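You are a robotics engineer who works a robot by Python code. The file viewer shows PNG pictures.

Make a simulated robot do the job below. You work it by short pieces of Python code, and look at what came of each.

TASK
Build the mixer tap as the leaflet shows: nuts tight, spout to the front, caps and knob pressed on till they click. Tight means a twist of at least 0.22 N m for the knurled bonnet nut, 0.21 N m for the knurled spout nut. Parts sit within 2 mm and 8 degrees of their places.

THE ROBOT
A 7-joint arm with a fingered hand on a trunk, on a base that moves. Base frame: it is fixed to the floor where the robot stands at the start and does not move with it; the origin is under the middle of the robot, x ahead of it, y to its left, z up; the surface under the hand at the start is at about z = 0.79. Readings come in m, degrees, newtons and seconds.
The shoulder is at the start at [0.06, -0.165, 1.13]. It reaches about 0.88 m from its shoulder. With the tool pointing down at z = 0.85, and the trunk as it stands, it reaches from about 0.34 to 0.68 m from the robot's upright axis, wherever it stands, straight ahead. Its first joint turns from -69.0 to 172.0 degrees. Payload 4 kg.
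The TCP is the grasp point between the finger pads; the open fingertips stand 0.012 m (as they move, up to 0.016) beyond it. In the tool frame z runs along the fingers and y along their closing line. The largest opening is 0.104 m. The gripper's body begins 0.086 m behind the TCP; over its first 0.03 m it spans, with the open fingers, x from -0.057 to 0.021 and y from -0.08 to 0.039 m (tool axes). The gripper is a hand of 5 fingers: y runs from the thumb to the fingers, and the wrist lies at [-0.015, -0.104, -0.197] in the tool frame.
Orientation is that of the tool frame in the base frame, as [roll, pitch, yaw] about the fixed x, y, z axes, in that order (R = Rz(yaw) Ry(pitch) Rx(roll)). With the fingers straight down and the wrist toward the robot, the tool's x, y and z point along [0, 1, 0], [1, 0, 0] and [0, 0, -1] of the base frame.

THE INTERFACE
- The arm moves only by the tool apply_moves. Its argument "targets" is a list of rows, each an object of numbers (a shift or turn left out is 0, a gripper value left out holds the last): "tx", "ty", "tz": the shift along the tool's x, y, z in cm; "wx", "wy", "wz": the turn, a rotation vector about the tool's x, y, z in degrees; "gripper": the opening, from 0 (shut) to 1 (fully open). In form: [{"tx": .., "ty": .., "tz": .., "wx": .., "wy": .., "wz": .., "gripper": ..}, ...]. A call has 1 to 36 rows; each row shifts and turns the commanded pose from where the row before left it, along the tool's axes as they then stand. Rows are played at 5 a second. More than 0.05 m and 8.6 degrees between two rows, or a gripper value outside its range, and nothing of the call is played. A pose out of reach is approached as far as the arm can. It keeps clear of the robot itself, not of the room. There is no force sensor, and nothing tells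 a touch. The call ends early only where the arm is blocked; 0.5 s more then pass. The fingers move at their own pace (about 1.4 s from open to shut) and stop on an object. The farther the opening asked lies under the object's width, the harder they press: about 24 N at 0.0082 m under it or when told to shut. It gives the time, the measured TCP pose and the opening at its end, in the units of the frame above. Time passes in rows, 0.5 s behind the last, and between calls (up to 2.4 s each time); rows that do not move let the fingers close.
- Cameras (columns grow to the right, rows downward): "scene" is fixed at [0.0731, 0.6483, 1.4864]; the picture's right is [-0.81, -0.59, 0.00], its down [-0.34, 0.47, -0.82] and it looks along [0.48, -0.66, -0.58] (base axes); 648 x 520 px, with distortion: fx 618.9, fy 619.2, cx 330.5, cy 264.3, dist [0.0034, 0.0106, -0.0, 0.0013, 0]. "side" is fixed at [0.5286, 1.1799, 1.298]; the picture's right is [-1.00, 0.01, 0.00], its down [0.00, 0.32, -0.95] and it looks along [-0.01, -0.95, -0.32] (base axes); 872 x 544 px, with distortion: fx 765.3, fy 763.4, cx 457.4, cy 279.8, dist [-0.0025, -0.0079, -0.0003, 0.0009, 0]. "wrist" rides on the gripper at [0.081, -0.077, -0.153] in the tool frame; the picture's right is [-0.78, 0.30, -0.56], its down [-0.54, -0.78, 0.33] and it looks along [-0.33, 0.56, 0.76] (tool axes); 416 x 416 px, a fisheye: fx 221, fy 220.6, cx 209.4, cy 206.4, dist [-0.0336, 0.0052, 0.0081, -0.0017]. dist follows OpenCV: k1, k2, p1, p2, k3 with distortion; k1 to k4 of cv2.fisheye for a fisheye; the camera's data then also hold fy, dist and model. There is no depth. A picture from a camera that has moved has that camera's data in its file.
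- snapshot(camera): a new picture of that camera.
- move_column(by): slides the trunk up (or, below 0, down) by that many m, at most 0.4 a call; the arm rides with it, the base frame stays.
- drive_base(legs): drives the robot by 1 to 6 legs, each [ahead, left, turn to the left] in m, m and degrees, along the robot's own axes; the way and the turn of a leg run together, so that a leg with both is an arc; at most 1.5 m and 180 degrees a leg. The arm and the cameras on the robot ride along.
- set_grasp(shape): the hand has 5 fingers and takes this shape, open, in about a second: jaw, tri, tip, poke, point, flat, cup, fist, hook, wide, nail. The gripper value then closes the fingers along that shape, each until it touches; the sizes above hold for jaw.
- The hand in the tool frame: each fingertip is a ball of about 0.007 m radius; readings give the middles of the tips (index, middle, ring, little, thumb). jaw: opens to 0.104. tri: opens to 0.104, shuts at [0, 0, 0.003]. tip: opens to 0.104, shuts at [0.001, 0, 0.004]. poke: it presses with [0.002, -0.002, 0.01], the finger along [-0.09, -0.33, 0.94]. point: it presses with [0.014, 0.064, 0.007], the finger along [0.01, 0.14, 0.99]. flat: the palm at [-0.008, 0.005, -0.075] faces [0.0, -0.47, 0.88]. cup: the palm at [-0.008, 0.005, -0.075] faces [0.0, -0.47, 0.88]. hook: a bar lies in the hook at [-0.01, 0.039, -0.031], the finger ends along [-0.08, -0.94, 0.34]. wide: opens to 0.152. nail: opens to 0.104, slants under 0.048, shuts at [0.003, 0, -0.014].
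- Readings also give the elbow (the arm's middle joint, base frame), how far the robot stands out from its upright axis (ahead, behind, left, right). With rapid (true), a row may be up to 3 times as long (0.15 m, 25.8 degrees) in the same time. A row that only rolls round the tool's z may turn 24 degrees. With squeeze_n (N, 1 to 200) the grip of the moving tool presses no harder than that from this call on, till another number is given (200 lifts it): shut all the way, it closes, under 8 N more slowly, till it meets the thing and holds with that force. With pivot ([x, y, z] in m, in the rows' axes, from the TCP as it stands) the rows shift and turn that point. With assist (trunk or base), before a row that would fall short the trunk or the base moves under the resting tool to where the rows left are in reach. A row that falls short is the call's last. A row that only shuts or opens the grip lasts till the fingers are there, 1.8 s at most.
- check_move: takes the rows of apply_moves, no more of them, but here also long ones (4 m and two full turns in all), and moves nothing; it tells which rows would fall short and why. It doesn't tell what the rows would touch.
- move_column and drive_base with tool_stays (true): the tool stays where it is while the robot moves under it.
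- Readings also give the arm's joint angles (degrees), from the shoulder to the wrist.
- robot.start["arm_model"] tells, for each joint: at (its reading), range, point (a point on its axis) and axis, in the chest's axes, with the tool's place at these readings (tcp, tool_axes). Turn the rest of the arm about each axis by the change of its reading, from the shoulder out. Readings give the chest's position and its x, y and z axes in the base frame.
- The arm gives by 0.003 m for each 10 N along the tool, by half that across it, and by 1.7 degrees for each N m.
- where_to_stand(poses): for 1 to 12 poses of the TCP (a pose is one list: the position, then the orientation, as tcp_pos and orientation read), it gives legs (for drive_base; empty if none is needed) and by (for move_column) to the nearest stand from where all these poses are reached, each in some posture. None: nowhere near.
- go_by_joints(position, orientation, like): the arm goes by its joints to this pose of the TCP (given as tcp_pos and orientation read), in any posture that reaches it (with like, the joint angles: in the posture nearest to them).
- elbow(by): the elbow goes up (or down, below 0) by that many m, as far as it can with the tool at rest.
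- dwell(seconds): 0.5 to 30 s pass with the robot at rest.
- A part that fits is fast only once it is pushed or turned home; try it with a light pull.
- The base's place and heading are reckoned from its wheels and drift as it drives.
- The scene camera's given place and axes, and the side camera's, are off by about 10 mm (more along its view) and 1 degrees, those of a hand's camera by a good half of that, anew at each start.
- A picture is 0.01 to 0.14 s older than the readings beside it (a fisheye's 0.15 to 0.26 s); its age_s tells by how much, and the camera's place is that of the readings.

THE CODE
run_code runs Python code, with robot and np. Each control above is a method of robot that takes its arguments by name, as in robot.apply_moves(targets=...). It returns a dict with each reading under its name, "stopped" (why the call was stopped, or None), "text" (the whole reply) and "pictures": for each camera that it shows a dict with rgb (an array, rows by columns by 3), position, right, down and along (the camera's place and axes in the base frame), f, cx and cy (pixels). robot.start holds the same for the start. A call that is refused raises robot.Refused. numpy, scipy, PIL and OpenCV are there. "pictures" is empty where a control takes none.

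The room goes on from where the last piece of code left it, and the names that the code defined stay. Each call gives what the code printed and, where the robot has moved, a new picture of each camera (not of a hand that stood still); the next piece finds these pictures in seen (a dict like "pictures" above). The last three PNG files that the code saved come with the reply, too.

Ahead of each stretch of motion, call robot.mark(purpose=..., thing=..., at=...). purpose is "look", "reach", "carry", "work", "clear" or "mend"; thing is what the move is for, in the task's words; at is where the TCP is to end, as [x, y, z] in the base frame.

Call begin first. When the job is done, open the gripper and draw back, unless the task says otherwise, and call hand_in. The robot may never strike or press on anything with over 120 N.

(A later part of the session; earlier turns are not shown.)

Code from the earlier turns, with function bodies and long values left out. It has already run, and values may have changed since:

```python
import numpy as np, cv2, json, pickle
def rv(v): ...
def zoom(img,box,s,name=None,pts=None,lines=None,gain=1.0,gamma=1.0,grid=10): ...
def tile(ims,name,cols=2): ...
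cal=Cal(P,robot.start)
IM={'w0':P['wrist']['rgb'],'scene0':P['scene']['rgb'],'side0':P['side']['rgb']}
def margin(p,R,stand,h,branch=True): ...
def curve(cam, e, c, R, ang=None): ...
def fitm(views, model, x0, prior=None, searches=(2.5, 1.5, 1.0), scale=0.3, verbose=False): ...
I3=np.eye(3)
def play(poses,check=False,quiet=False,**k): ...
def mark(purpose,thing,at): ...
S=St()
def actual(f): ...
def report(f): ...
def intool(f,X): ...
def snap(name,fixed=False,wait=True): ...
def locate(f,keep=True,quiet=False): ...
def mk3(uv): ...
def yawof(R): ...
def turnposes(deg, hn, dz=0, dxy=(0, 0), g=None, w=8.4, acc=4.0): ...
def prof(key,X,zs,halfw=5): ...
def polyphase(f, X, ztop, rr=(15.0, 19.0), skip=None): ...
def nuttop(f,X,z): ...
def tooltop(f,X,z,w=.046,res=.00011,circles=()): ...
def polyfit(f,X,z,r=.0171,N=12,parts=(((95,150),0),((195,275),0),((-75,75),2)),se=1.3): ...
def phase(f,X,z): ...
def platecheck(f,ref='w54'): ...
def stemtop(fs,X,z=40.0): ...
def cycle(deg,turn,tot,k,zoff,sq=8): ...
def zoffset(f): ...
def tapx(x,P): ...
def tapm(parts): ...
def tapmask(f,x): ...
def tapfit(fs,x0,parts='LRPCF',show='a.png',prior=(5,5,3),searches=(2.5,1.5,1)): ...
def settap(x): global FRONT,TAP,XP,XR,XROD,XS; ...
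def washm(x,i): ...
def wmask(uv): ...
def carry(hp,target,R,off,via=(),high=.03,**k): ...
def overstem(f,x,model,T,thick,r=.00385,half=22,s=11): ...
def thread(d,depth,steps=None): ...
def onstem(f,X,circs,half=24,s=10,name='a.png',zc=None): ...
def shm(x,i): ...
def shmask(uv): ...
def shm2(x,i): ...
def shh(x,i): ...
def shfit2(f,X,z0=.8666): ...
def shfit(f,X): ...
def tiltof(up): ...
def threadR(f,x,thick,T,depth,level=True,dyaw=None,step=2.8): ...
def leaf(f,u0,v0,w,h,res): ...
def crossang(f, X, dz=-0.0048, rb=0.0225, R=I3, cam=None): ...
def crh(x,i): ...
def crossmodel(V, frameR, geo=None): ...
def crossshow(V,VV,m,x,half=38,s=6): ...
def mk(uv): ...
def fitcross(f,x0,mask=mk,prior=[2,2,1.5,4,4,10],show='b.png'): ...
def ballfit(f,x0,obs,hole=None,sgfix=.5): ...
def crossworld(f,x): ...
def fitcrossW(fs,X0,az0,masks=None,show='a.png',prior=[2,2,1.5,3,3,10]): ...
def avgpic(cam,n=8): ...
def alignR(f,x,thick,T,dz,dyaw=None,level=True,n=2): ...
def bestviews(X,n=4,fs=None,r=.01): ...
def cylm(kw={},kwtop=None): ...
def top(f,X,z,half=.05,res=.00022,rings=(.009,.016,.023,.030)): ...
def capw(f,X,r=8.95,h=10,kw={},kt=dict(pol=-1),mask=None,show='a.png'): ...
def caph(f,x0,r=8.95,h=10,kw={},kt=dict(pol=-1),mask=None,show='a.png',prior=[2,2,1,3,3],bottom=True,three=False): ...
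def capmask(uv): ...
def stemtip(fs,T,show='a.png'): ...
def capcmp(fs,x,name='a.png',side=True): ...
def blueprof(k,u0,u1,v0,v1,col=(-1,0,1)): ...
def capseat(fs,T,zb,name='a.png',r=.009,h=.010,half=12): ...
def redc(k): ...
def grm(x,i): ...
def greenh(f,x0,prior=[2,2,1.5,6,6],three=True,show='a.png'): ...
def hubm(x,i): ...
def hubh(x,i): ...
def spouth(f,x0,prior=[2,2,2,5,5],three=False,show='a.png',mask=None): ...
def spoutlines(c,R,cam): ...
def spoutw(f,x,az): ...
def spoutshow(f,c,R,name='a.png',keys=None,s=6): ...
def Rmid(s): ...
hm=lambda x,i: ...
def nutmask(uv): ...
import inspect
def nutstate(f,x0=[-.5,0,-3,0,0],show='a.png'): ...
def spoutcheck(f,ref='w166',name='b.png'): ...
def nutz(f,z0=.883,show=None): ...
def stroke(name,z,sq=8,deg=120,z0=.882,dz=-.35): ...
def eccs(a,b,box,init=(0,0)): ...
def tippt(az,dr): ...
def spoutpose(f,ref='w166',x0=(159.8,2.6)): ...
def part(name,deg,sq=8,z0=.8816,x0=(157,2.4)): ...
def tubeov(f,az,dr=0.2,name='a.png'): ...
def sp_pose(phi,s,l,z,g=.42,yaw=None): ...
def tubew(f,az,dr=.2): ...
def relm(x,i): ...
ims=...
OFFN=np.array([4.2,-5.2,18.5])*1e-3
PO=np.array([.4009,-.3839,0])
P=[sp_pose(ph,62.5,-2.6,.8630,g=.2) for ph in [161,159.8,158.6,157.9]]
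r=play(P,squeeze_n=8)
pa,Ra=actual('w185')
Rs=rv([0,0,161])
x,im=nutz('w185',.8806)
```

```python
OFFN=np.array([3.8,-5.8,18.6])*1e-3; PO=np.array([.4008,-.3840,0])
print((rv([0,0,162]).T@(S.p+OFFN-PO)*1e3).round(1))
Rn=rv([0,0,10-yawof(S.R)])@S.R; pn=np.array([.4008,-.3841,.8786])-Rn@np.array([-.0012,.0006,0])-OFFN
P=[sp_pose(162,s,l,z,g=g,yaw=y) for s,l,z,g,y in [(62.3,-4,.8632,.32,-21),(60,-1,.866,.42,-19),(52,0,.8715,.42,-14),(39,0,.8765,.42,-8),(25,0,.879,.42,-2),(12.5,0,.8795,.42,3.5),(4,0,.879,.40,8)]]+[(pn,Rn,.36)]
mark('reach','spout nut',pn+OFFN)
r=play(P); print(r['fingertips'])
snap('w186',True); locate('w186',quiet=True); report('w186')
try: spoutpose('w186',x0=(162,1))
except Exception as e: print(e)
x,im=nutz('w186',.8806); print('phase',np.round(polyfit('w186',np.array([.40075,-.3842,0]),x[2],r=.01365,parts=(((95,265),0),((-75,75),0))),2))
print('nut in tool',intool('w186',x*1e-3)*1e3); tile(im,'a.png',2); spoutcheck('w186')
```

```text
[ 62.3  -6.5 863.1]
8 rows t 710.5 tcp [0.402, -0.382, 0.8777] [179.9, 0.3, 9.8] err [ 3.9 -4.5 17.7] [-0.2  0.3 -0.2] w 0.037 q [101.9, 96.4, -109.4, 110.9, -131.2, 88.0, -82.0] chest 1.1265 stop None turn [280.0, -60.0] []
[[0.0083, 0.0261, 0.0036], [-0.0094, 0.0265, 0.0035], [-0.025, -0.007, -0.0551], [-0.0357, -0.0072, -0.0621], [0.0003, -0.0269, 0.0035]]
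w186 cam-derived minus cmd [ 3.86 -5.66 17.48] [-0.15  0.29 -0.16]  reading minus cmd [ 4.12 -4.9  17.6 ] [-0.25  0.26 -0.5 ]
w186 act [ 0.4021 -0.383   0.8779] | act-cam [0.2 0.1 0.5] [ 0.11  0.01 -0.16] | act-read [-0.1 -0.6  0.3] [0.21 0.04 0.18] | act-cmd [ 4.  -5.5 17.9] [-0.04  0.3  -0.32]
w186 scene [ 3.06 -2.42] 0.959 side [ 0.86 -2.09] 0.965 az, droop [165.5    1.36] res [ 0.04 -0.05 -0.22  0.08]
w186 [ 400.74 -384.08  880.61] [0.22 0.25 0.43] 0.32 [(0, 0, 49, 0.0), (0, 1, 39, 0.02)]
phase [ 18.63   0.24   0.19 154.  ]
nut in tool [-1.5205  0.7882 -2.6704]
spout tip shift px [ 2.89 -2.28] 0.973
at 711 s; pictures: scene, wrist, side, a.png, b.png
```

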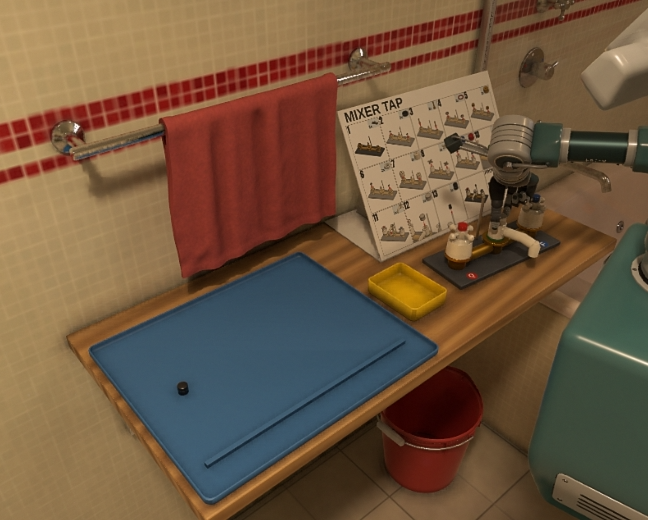

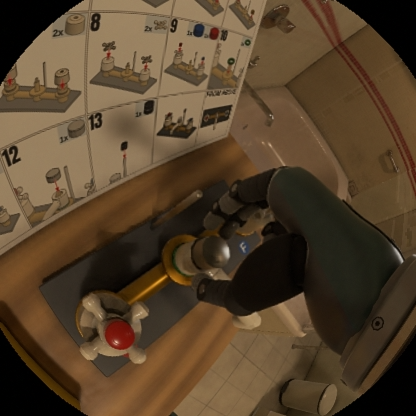

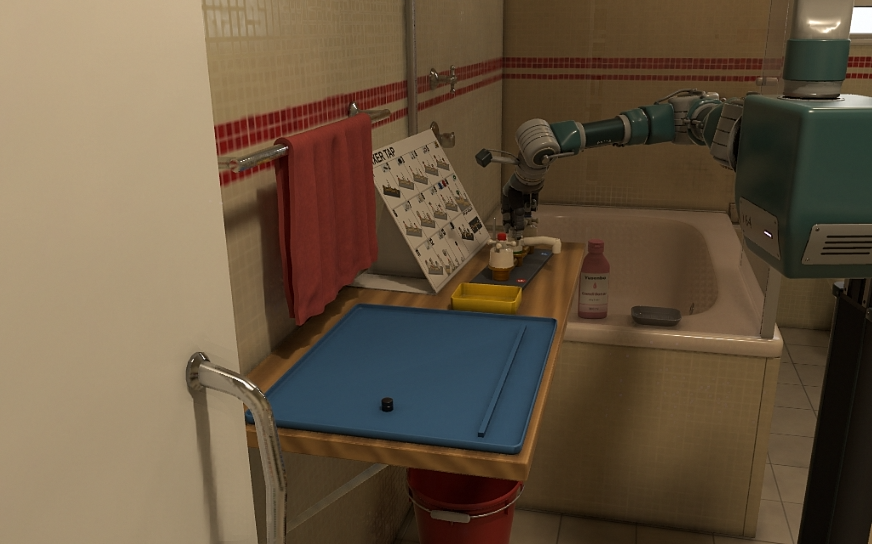

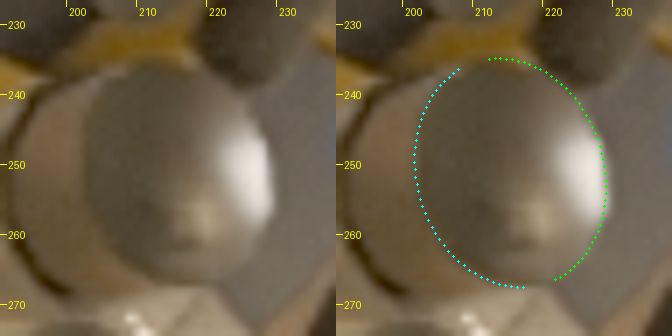

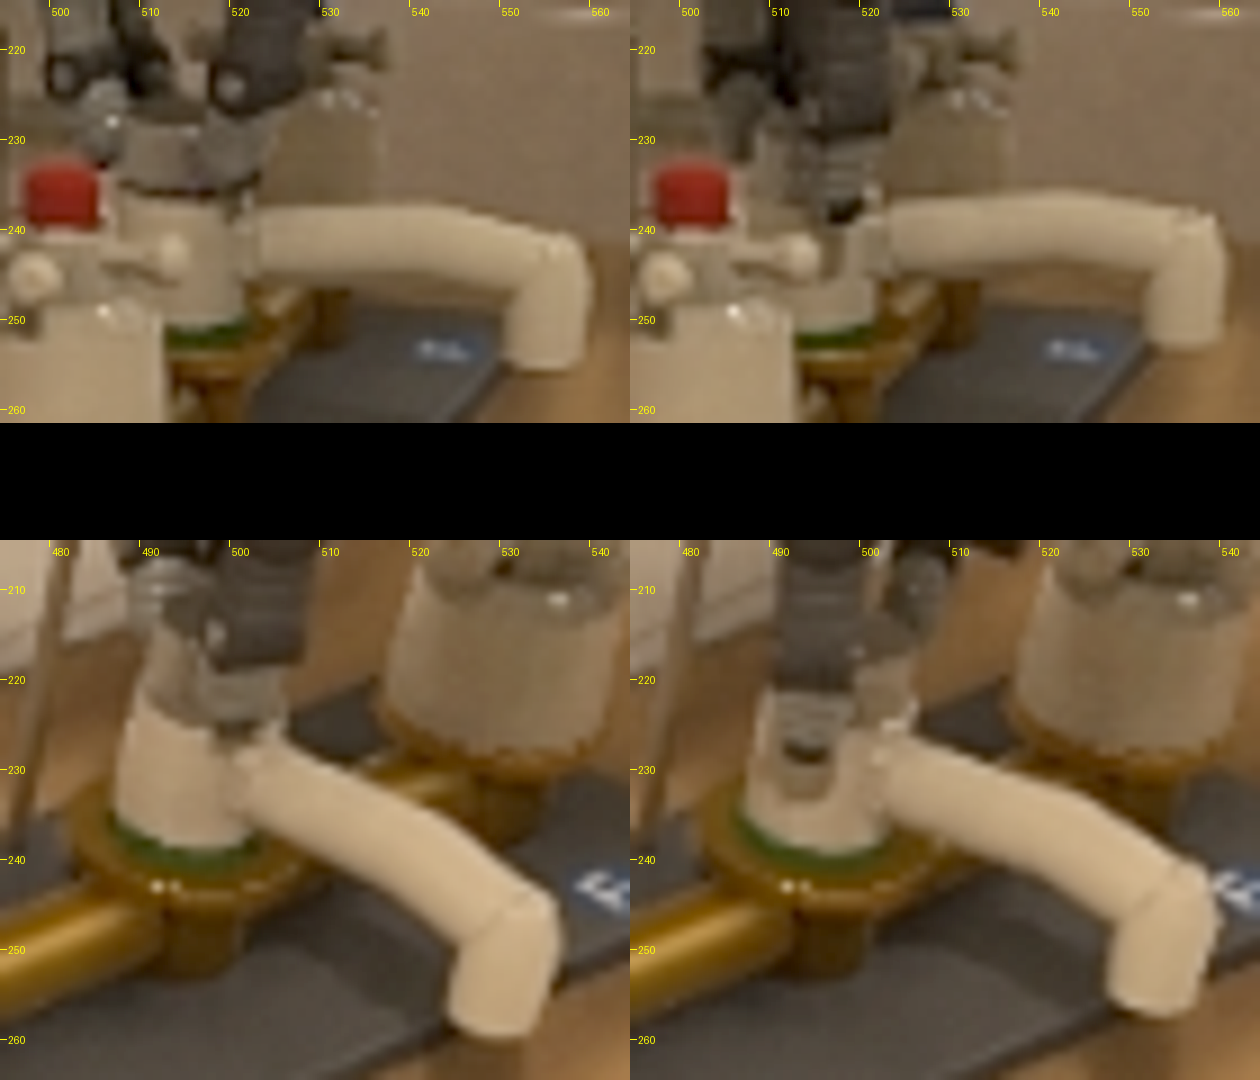

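```python
hn=[-1.2,.6]
mark('work','spout nut',[0.4015,-0.3835,0.878])
r=play([(S.p,S.R,0)]*2+turnposes(15,hn,dz=0,g=0),squeeze_n=16); print('tips1',r['fingertips'][0],r['fingertips'][1],r['fingertips'][4])
def nipcheck(name,x0):
    snap(name,True); locate(name,quiet=True); report(name); x,im=nutz(name,.8804); tile(im,'a.png',2); spoutcheck(name,ref='w186')
    print('phase',np.round(polyfit(name,np.array([.40075,-.3842,0]),x[2],r=.01365,parts=(((95,265),0),((-75,75),0))),2))
    try: spoutpose(name,x0=x0)
    except Exception as e: print('spoutpose failed')
nipcheck('w187',(164,1))
```

```text
6 rows t 713.5 tcp [0.4036, -0.3838, 0.877] [179.5, -0.2, -4.8] err [ 5.4 -6.  17. ] [-0.5 -0.2  0.2] w 0.0176 q [100.7, 91.8, -108.9, 107.5, -128.0, 95.9, -68.6] chest 1.1255 stop None turn [260.0, -80.0] []
tips1 [0.0089, 0.014, 0.005] [-0.0094, 0.0178, 0.0048] [-0.0019, -0.016, 0.0027]
w187 cam-derived minus cmd [ 4.66 -6.6  17.81] [-0.32 -0.25  0.38]  reading minus cmd [ 5.15 -6.09 17.  ] [-0.52 -0.16  0.2 ]
w187 act [ 0.4033 -0.3837  0.8777] | act-cam [ 0.4  0.7 -0.1] [ 0.02  0.12 -0.09] | act-read [-0.1  0.2  0.7] [0.22 0.02 0.09] | act-cmd [ 5.1 -5.9 17.7] [-0.3  -0.14  0.29]
w187 [ 400.65 -384.12  880.46] [0.29 0.23 0.45] 0.29 [(0, 0, 49, 0.0), (0, 1, 35, -0.02)]
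spout tip shift px [-0.69  0.5 ] 0.99
phase [ 11.29   0.21   0.23 152.  ]
w187 scene [ 2.34 -1.84] 0.963 side [ 0.8  -1.77] 0.97 az, droop [164.11   1.52] res [ 0.06 -0.11 -0.29  0.15]
at 714 s; pictures: scene, wrist, side, a.png, b.png
```

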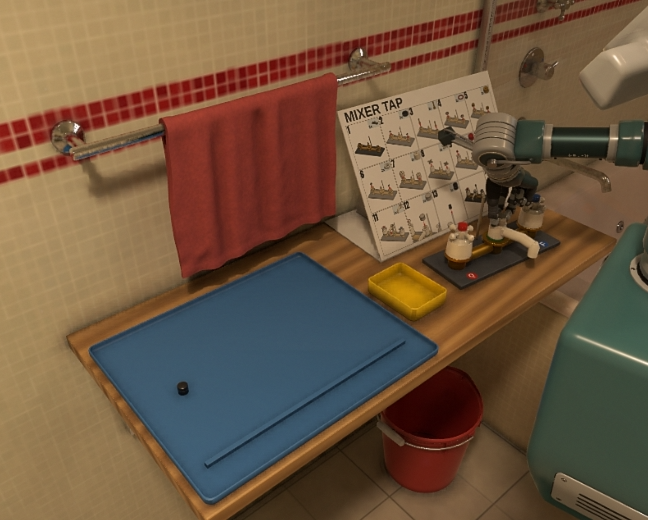

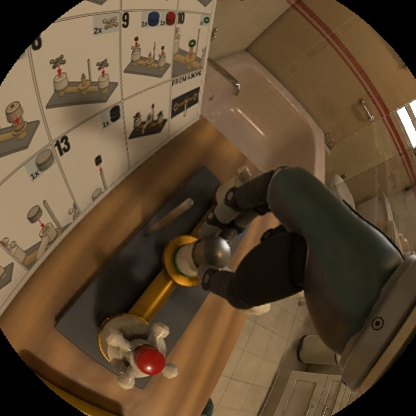

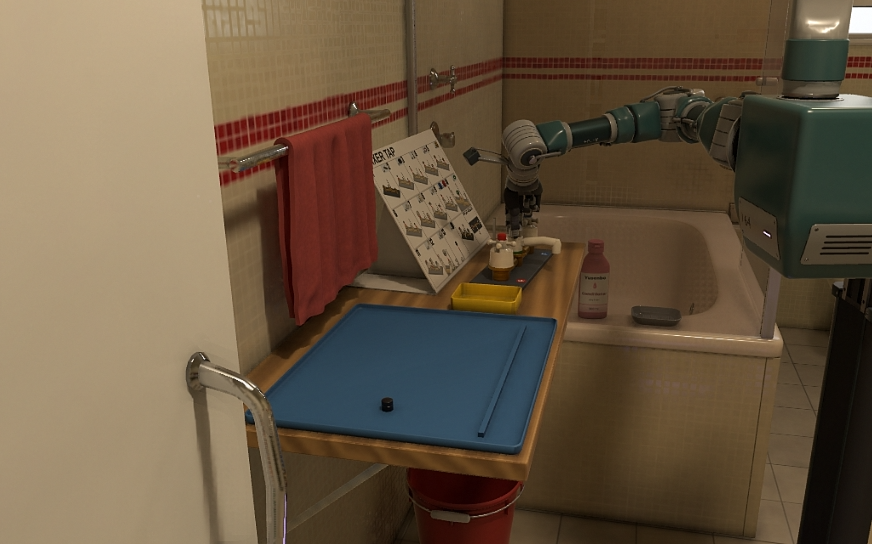

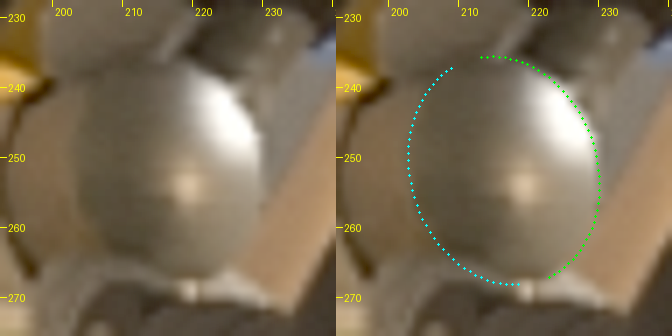

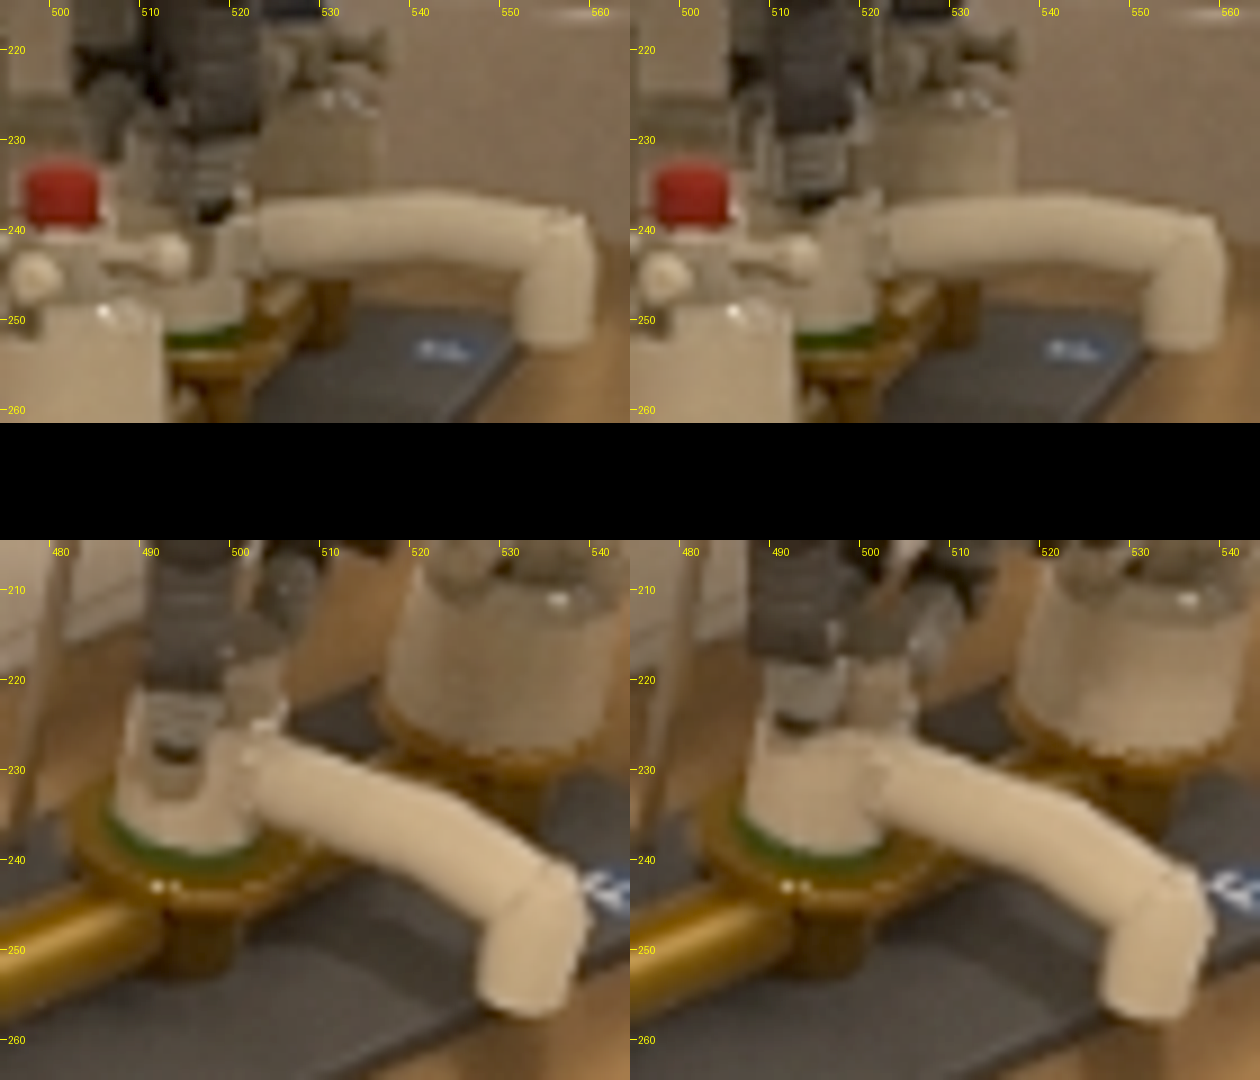

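```python
r=play(turnposes(10,hn,dz=0,g=0,w=4,acc=3),squeeze_n=22); print('tips1',r['fingertips'][0],r['fingertips'][1],r['fingertips'][4])
nipcheck('w188',(163,1)); print(tapfit(['w188'],TAP,show=None))
```

```text
4 rows t 715.3 tcp [0.4035, -0.3838, 0.8768] [179.5, -0.2, -14.8] err [ 5.2 -5.8 16.8] [-0.5 -0.1  0.2] w 0.0169 q [99.8, 88.5, -108.5, 104.2, -124.4, 100.7, -60.0] chest 1.1255 stop None turn [250.0, -90.0] []
tips1 [0.0089, 0.0147, 0.0049] [-0.0097, 0.0183, 0.0052] [-0.0012, -0.0163, 0.0024]
w188 cam-derived minus cmd [ 5.39 -5.9  18.57] [-0.29 -0.01  0.28]  reading minus cmd [ 5.19 -5.87 16.8 ] [-0.34 -0.12  0.2 ]
w188 act [ 0.4033 -0.3838  0.8775] | act-cam [-0.4  0.2 -1.1] [ 0.06  0.04 -0.05] | act-read [-0.2  0.1  0.7] [0.11 0.15 0.03] | act-cmd [ 5.  -5.7 17.5] [-0.24  0.03  0.23]
w188 [ 400.61 -384.11  880.25] [0.39 0.17 0.53] 0.27 [(0, 0, 48, -0.05), (0, 1, 35, -0.05)]
spout tip shift px [-0.82  0.55] 0.995
phase [ 26.92   0.08   0.26 143.  ]
w188 scene [ 2.15 -1.77] 0.966 side [ 0.72 -1.75] 0.968 az, droop [163.72   1.46] res [ 0.05 -0.12 -0.25  0.15]
tap [ 4.3  -1.45  2.75] [0.25 0.12 0.17] 0.15 [(0, 0, 7, 0.03), (0, 1, 9, -0.11), (0, 2, 16, -0.03)]
[ 4.2979 -1.4458  2.7463]
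at 716 s; pictures: scene, wrist, side, a.png, b.png
```

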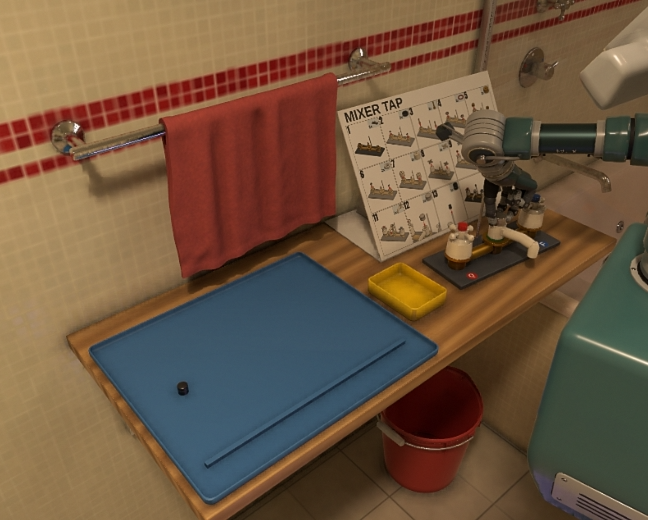

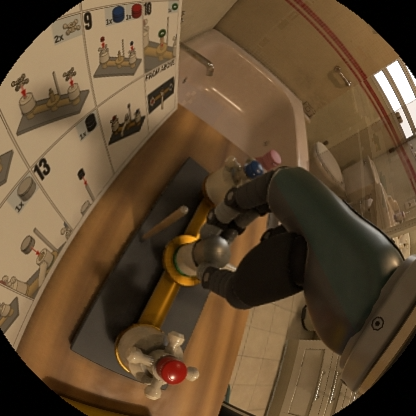

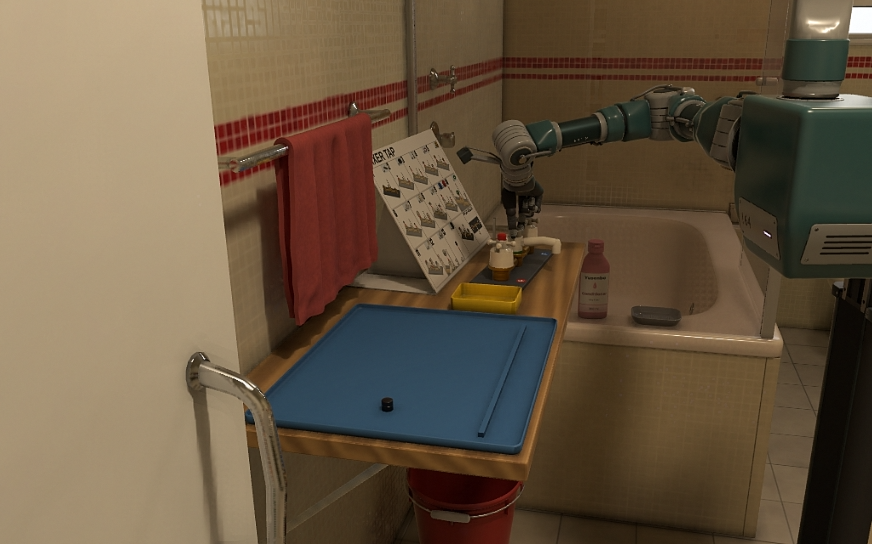

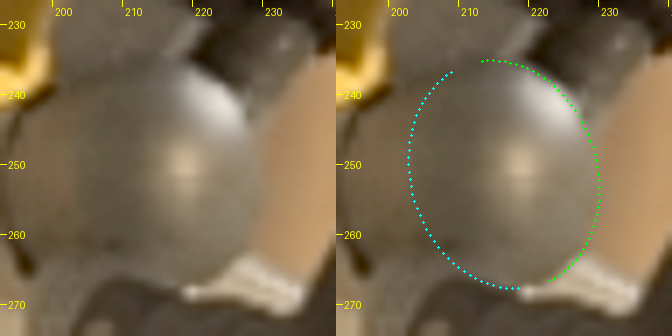

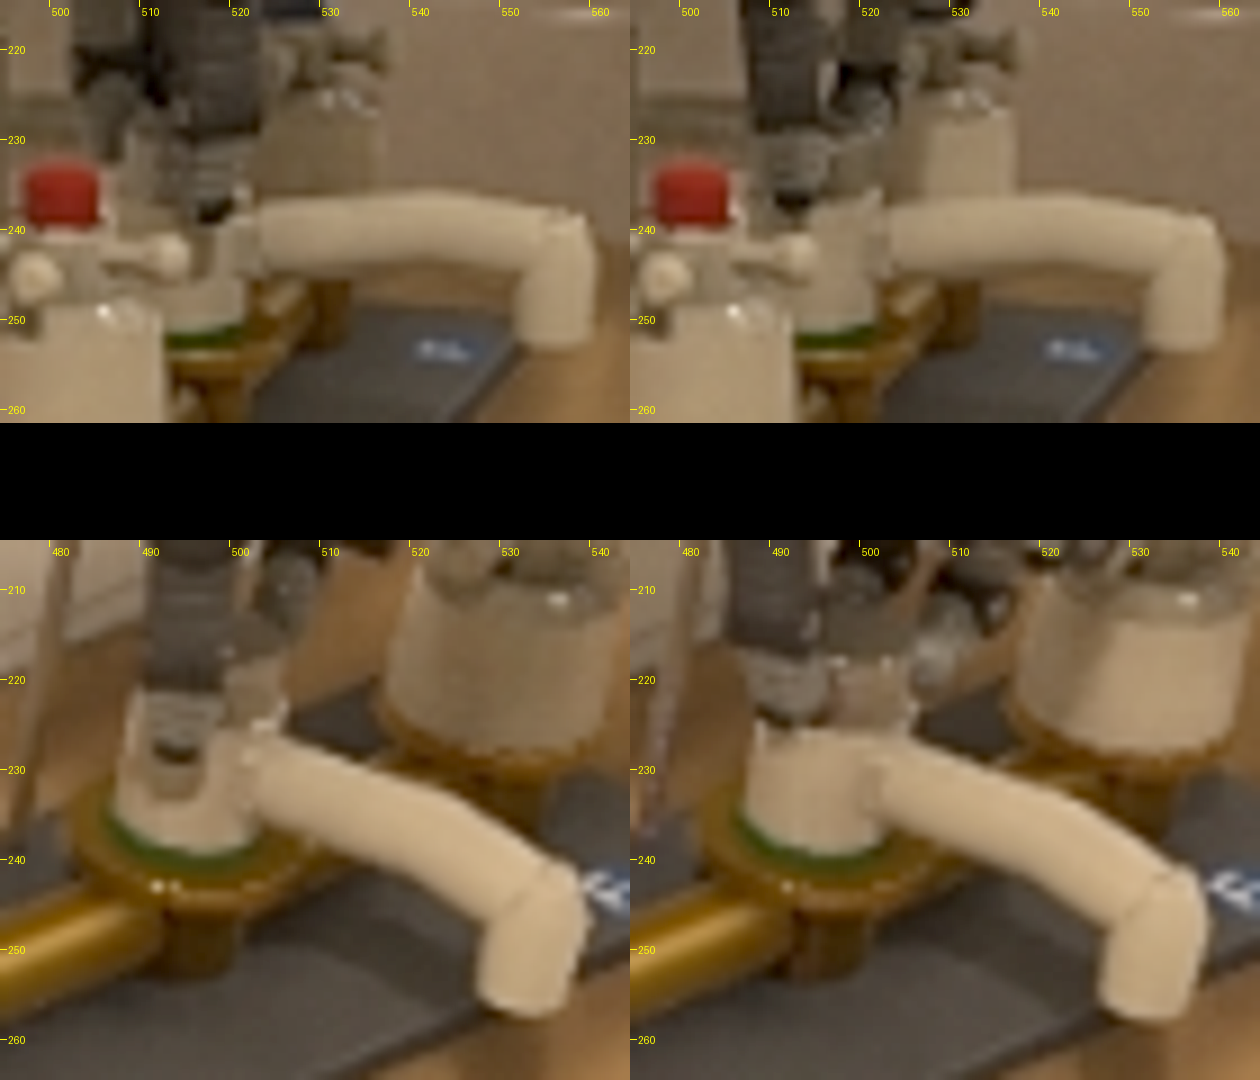

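```python
def platecheck(f,ref='w166'):
    out=[]
    for nm,box in [('Q',(462,268,482,284)),('corner',(418,252,436,270)),('Rend',(546,234,566,250)),('Lshroud',(444,246,474,272))]:
        try: s,c=eccs(IM['scene'+ref],IM['scene'+f],box); out.append((nm,s.round(2).tolist(),round(c,3)))
        except Exception as e: out.append((nm,'fail'))
    print(f,out)
for f in ['w180','w183','w185','w186','w187','w188']: platecheck(f)
for f in ['w186','w187','w188']:
    for parts in [(((95,265),0),),(((-75,75),0),)]:
        print(f,np.round(polyfit(f,np.array([.40065,-.3841,0]),880.4,r=.01365,parts=parts),2),end=' | ')
    print('bottom',np.round(polyfit(f,np.array([.40065,-.3841,0]),865.6,r=.01365,parts=(((-75,75),0),)),2))
tile([zoom(IM[k],(185,228,235,278),12,gamma=.6,gain=1.3) for k in ['w186','w187','w188']],'a.png',3)
```

```text
w180 [('Q', [0.01, -0.03], 0.997), ('corner', [-0.0, 0.02], 0.998), ('Rend', [0.08, 0.64], 0.814), ('Lshroud', [-0.02, -0.03], 0.999)]
w183 [('Q', [0.02, 0.04], 0.997), ('corner', [0.11, 0.12], 0.996), ('Rend', [-0.04, 0.26], 0.944), ('Lshroud', [-0.15, -0.09], 0.996)]
w185 [('Q', [0.01, 0.06], 0.997), ('corner', [0.12, 0.13], 0.996), ('Rend', [-0.22, 0.12], 0.96), ('Lshroud', [-0.17, -0.06], 0.996)]
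w186 [('Q', [0.01, 0.01], 0.998), ('corner', [-0.05, -0.01], 0.998), ('Rend', [0.11, 0.07], 0.954), ('Lshroud', [0.01, -0.02], 1.0)]
w187 [('Q', [-0.01, -0.04], 0.997), ('corner', [0.0, 0.01], 0.998), ('Rend', [0.14, 0.24], 0.909), ('Lshroud', [-0.0, -0.01], 0.999)]
w188 [('Q', [-0.01, -0.02], 0.997), ('corner', [0.01, 0.02], 0.998), ('Rend', [0.1, 0.43], 0.865), ('Lshroud', [0.03, -0.05], 0.999)]
w186 [18.35  0.22  0.23 82.  ] | w186 [19.43  0.24  0.16 72.  ] | bottom [18.9   0.1   0.14 67.  ]
w187 [12.22  0.18  0.21 82.  ] | w187 [10.92  0.27  0.21 70.  ] | bottom [12.56  0.05  0.17 61.  ]
w188 [29.78  0.16  0.18 81.  ] | w188 [14.92  0.15  0.34 63.  ] | bottom [ 0.38  0.14  0.08 58.  ]
at 716 s; pictures: a.png
```

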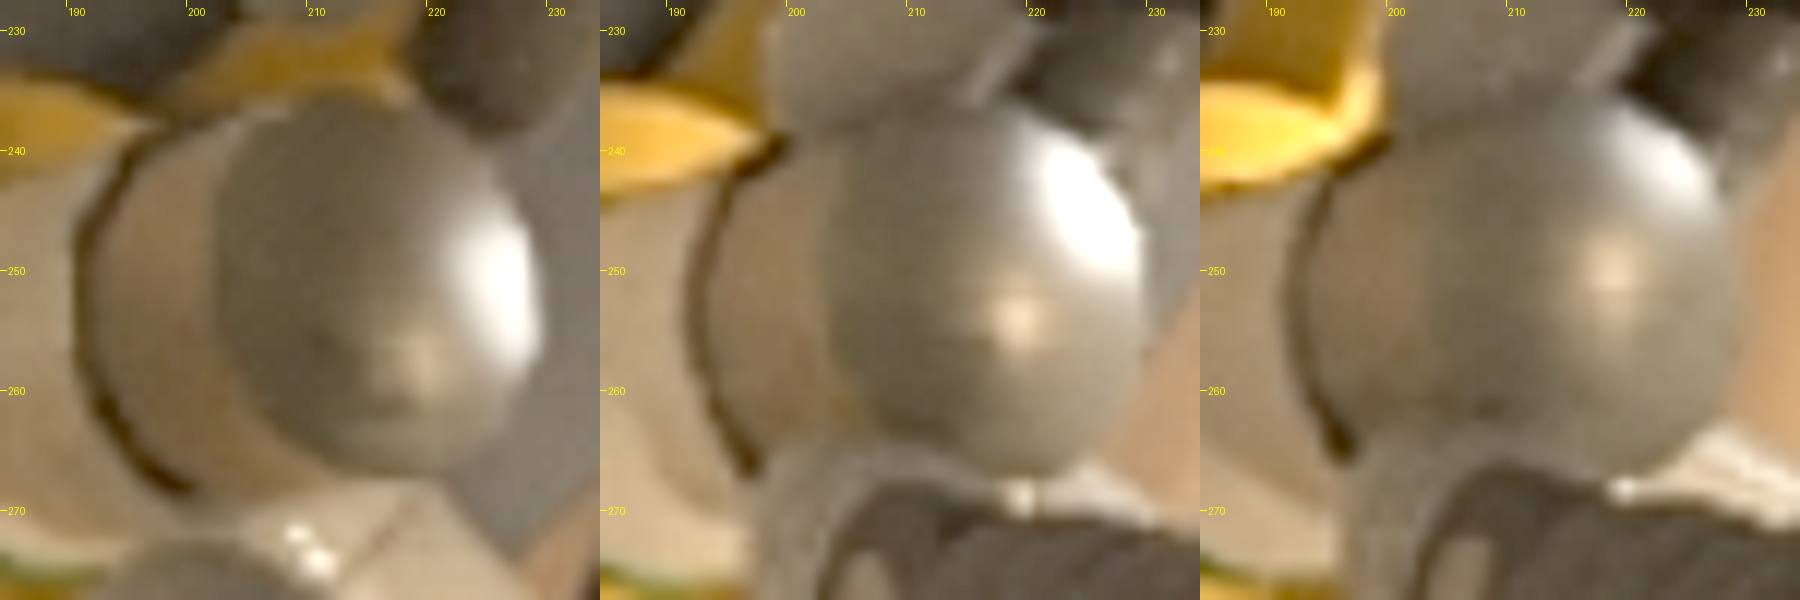

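```python
def phases(f):
    o=[]
    for z,parts in [(880.3,(((95,265),0),)),(880.3,(((-75,75),0),)),(865.5,(((-75,75),0),))]:
        o.append(np.round(polyfit(f,np.array([.40065,-.3841,0]),z,r=.01365,parts=parts),2)[:3].tolist())
    print('phases',o)
r=play(turnposes(20,hn,dz=0,g=0,w=5,acc=3),squeeze_n=22); print('tips1',r['fingertips'][0],r['fingertips'][1],r['fingertips'][4])
nipcheck('w189',(163,1)); phases('w189'); platecheck('w189')
```

```text
6 rows t 717.3 tcp [0.4028, -0.3851, 0.8776] [179.6, 0.1, -34.2] err [ 4.5 -6.6 17.6] [-0.3  0.3  0.8] w 0.0163 q [98.0, 82.9, -107.2, 96.0, -116.1, 108.1, -44.9] chest 1.1256 stop None turn [230.0, -110.0] []
tips1 [0.009, 0.0142, 0.0033] [-0.0095, 0.0172, 0.0045] [-0.0019, -0.017, 0.0032]
w189 cam-derived minus cmd [ 4.95 -7.25 16.3 ] [-0.3  -0.2   0.42]  reading minus cmd [ 4.37 -6.5  17.7 ] [-0.25 -0.19  0.2 ]
w189 act [ 0.4034 -0.3851  0.8773] | act-cam [0.1 0.6 1. ] [ 0.08  0.08 -0.03] | act-read [ 0.7 -0.1 -0.4] [0.03 0.07 0.2 ] | act-cmd [ 5.  -6.6 17.3] [-0.23 -0.12  0.4 ]
w189 [ 400.64 -384.43  880.09] [0.39 0.14 0.5 ] 0.38 [(0, 0, 48, -0.03), (0, 1, 28, -0.12)]
spout tip shift px [-1.34  0.68] 0.988
phase [ 16.26   0.3    0.21 142.  ]
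w189 scene [ 1.67 -1.55] 0.971 side [ 0.67 -1.56] 0.961 az, droop [162.84   1.45] res [ 0.07 -0.1  -0.3   0.14]
phases [[16.42, 0.35, 0.18], [12.72, 0.21, 0.29], [14.15, 0.11, 0.15]]
w189 [('Q', [-0.0, -0.03], 0.998), ('corner', [-0.03, 0.02], 0.998), ('Rend', [0.04, 0.53], 0.846), ('Lshroud', [-0.03, -0.04], 0.999)]
at 718 s; pictures: scene, wrist, side, a.png, b.png
```

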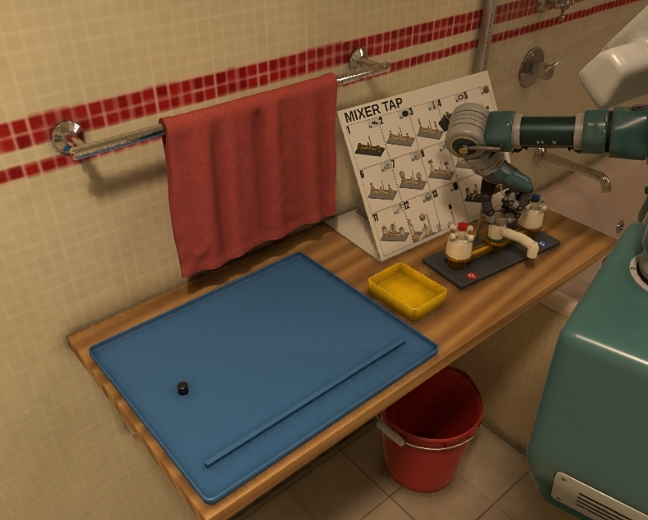

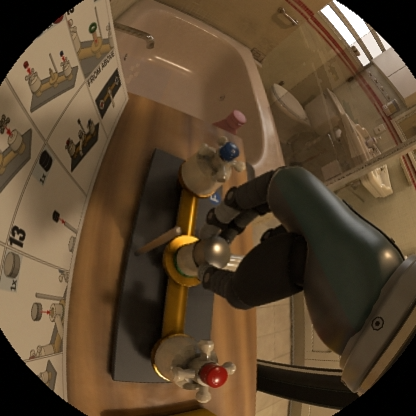

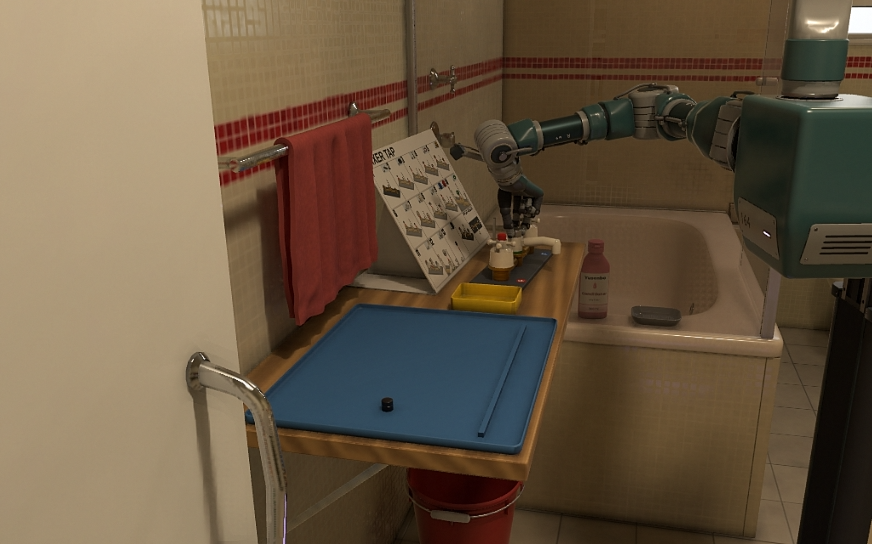

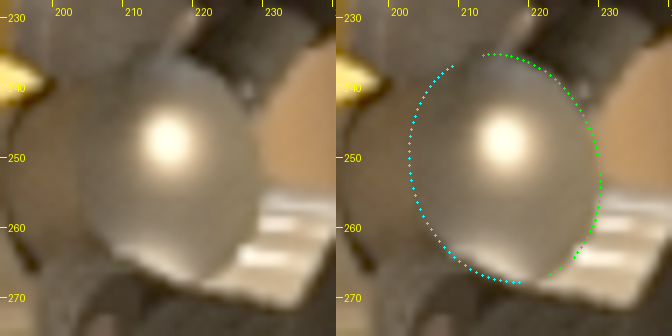

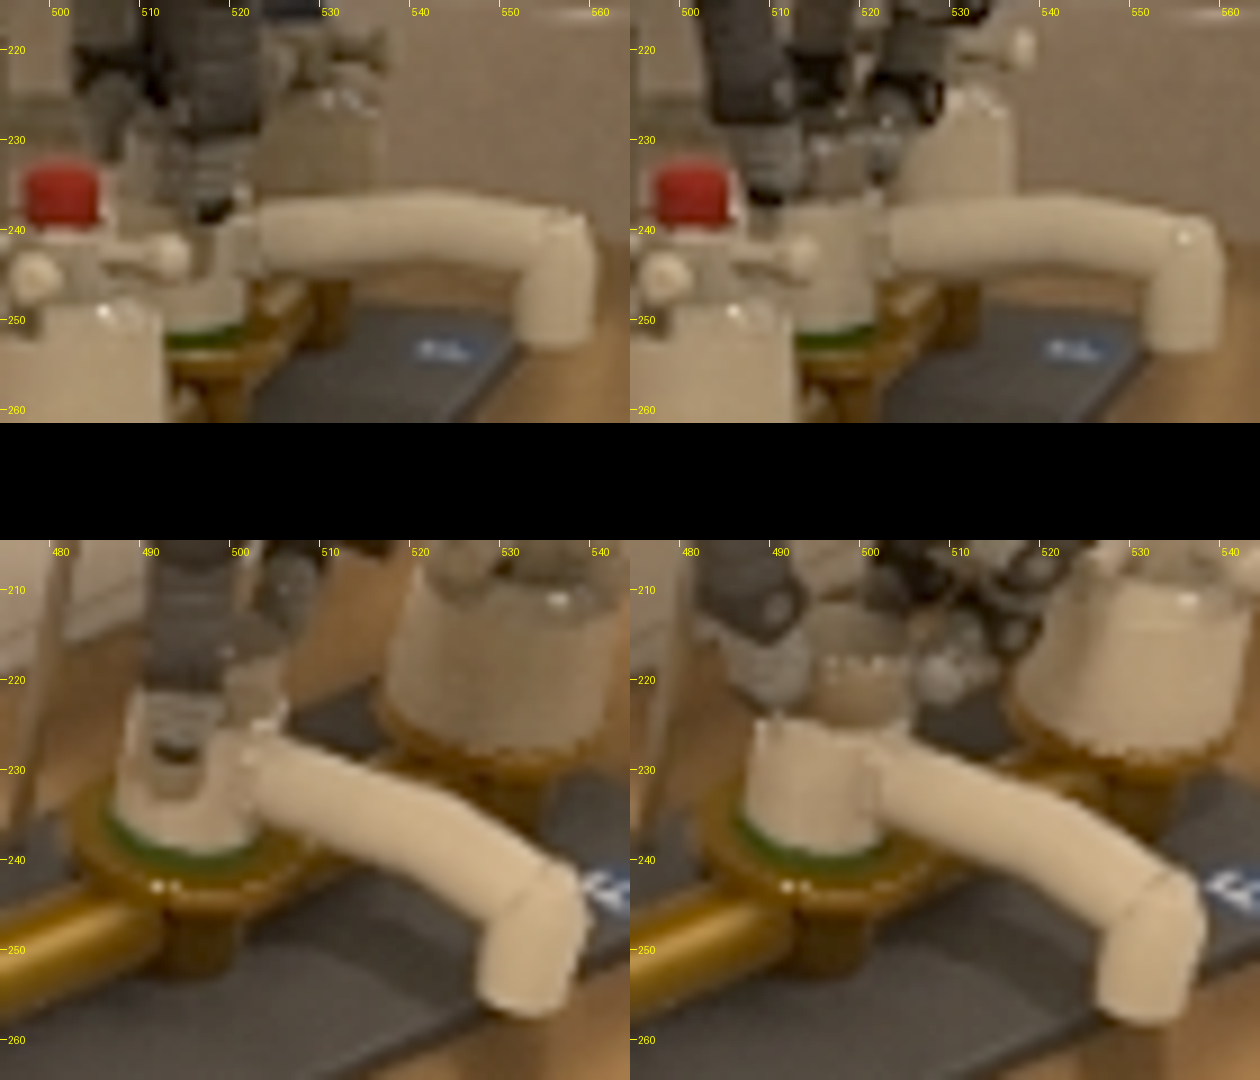

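```python
r=play(turnposes(12,hn,dz=0,g=0,w=4,acc=3),squeeze_n=24); print('tips1',r['fingertips'][0],r['fingertips'][1],r['fingertips'][4])
nipcheck('w190',(162,1)); phases('w190'); platecheck('w190')
x,_=nutz('w190',.880); print('nut in tool',intool('w190',x*1e-3)*1e3)
```

```text
4 rows t 718.9 tcp [0.4009, -0.3839, 0.8776] [179.5, 0.1, -46.2] err [ 2.6 -5.1 17.6] [-0.3  0.4  0.8] w 0.0157 q [96.8, 80.2, -106.1, 90.6, -110.4, 111.6, -36.0] chest 1.1256 stop None turn [220.0, -120.0] []
tips1 [0.0079, 0.0142, 0.0041] [-0.0051, 0.0179, 0.0056] [-0.0022, -0.0182, 0.0036]
w190 cam-derived minus cmd [ 1.91 -5.16 17.31] [-0.01  0.06  0.27]  reading minus cmd [ 1.84 -4.43 17.  ] [-0.06  0.21  0.2 ]
w190 act [ 0.4014 -0.3848  0.8774] | act-cam [ 1.3 -0.9  0. ] [-0.1   0.06  0.19] | act-read [ 1.3 -1.6  0.4] [-0.05 -0.1   0.26] | act-cmd [ 3.2 -6.1 17.4] [-0.11  0.12  0.46]
w190 [ 400.68 -384.48  880.31] [0.31 0.11 0.41] 0.21 [(0, 0, 44, -0.01), (0, 1, 35, -0.04)]
spout tip shift px [-1.38  0.62] 0.987
phase [ 12.4    0.12   0.27 148.  ]
w190 scene [ 1.65 -1.58] 0.97 side [ 0.69 -1.51] 0.96 az, droop [162.82   1.46] res [ 0.09 -0.06 -0.33  0.1 ]
phases [[12.59, 0.11, 0.21], [12.68, 0.14, 0.34], [15.35, 0.1, 0.14]]
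w190 [('Q', [-0.02, -0.02], 0.997), ('corner', [0.01, 0.02], 0.998), ('Rend', [0.1, 0.56], 0.835), ('Lshroud', [-0.02, -0.04], 0.999)]
w190 [ 400.67 -384.48  880.3 ] [0.32 0.11 0.42] 0.2 [(0, 0, 44, -0.01), (0, 1, 35, -0.04)]
nut in tool [-0.7935  0.3262 -2.9358]
at 719 s; pictures: scene, wrist, side, a.png, b.png
```

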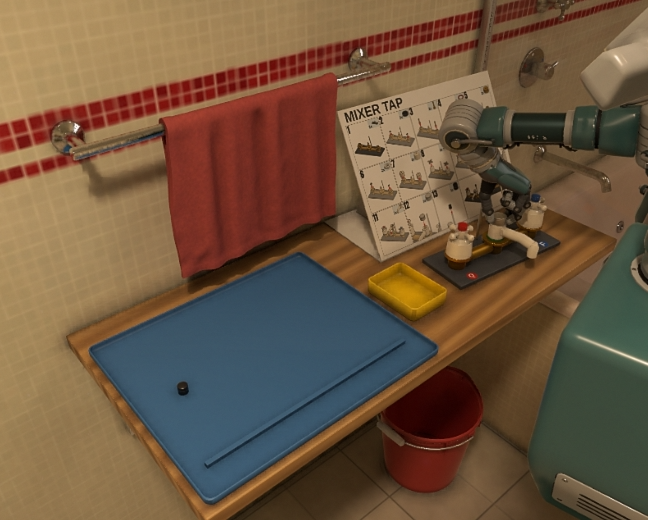

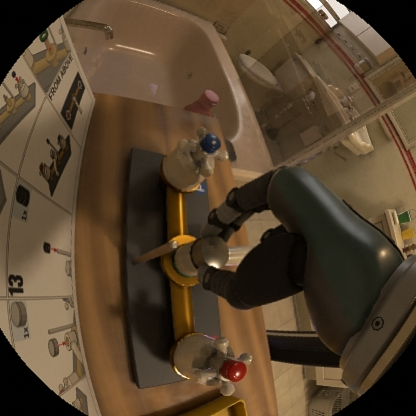

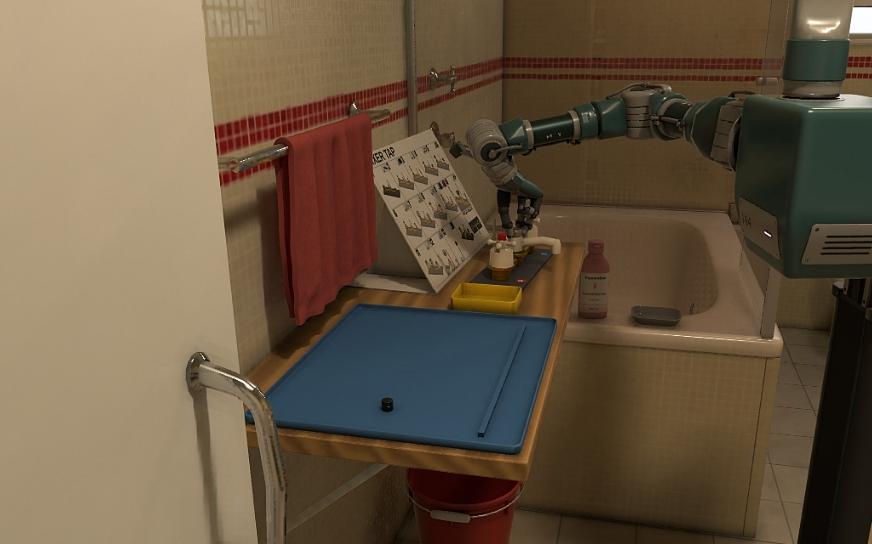

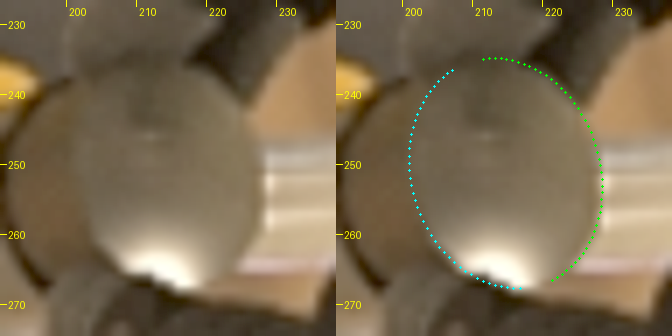

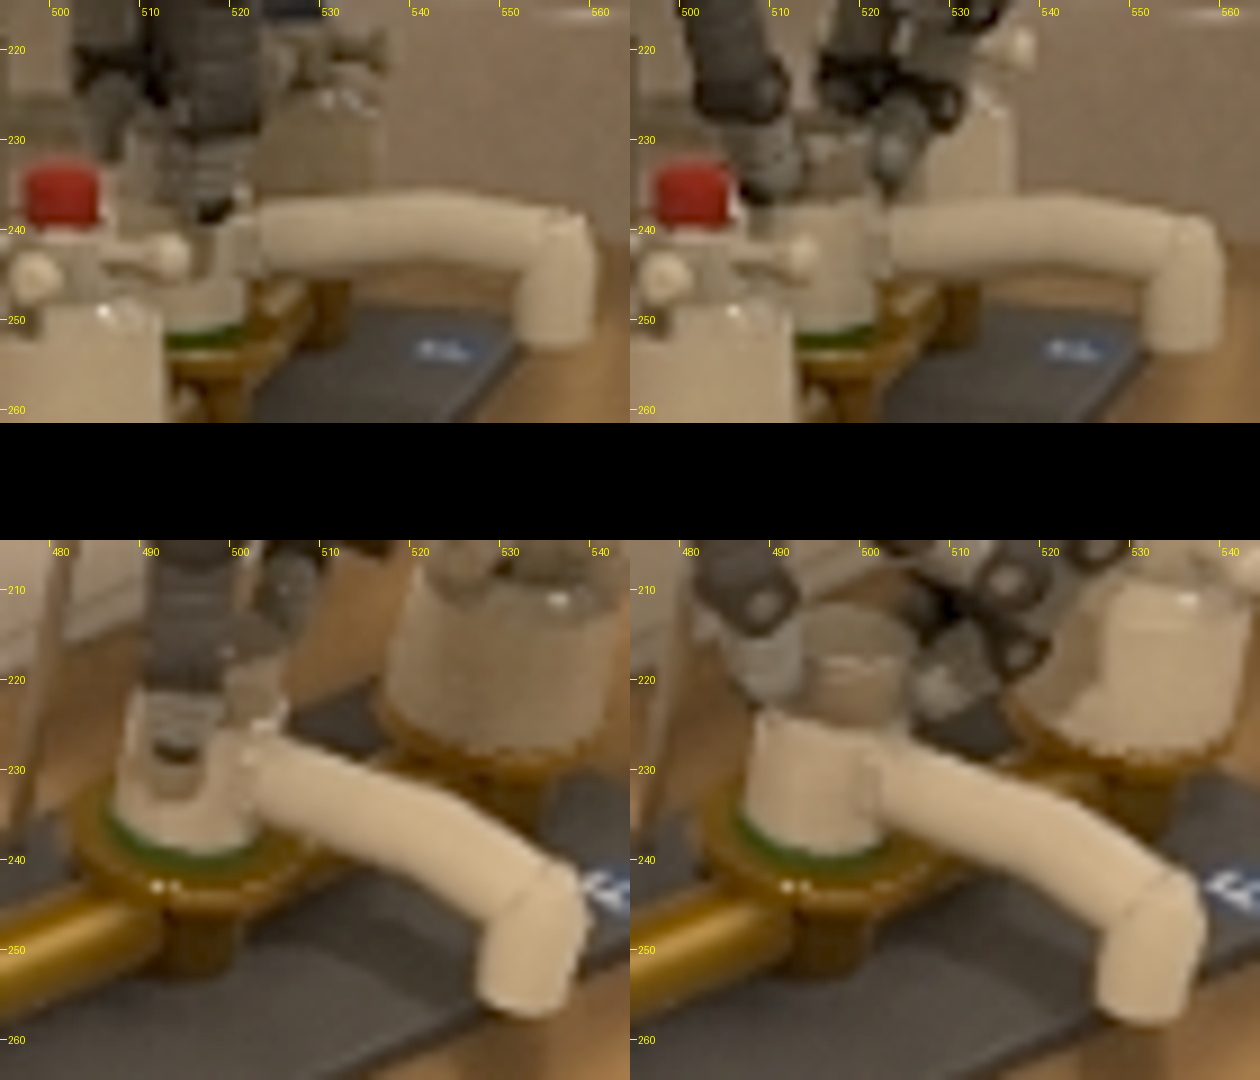

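```python
mark('clear','spout nut',[0.4014,-0.3848,0.93])
p0=S.p.copy()
r=play([(p0,S.R,.36)]+[(p0+[0,0,z],S.R,.36) for z in (.004,.013,.026,.039,.048,.052)]); print(r['fingertips'])
snap('w191',True); locate('w191',quiet=True); report('w191'); spoutpose('w191',x0=(163,1)); platecheck('w191'); spoutcheck('w191')
print([k for k in vars(cal).keys()]); print(S.log[-3:] if len(str(S.log[-3:]))<1500 else type(S.log))
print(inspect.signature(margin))
```

```text
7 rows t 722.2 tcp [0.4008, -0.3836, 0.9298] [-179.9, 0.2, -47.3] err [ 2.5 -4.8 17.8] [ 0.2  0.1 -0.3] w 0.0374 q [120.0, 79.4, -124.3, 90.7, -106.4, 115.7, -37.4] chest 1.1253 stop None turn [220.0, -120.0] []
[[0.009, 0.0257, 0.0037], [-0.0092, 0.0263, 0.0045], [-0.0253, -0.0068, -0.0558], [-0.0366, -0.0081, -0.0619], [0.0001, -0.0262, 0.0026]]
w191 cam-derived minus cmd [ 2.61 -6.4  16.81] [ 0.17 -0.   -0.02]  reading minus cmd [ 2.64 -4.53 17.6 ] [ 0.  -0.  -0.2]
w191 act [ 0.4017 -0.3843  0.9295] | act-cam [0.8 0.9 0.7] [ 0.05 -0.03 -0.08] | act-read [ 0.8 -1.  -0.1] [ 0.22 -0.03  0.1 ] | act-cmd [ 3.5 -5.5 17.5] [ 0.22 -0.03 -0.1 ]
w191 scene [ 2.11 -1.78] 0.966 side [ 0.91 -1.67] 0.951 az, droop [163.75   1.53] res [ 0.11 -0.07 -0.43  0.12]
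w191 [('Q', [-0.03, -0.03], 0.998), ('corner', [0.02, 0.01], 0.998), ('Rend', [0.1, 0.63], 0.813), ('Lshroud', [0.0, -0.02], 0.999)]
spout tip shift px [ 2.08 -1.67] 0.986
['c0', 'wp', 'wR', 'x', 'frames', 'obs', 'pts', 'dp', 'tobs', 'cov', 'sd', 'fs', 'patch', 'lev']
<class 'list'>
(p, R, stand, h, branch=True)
at 723 s; pictures: scene, wrist, side, b.png
```

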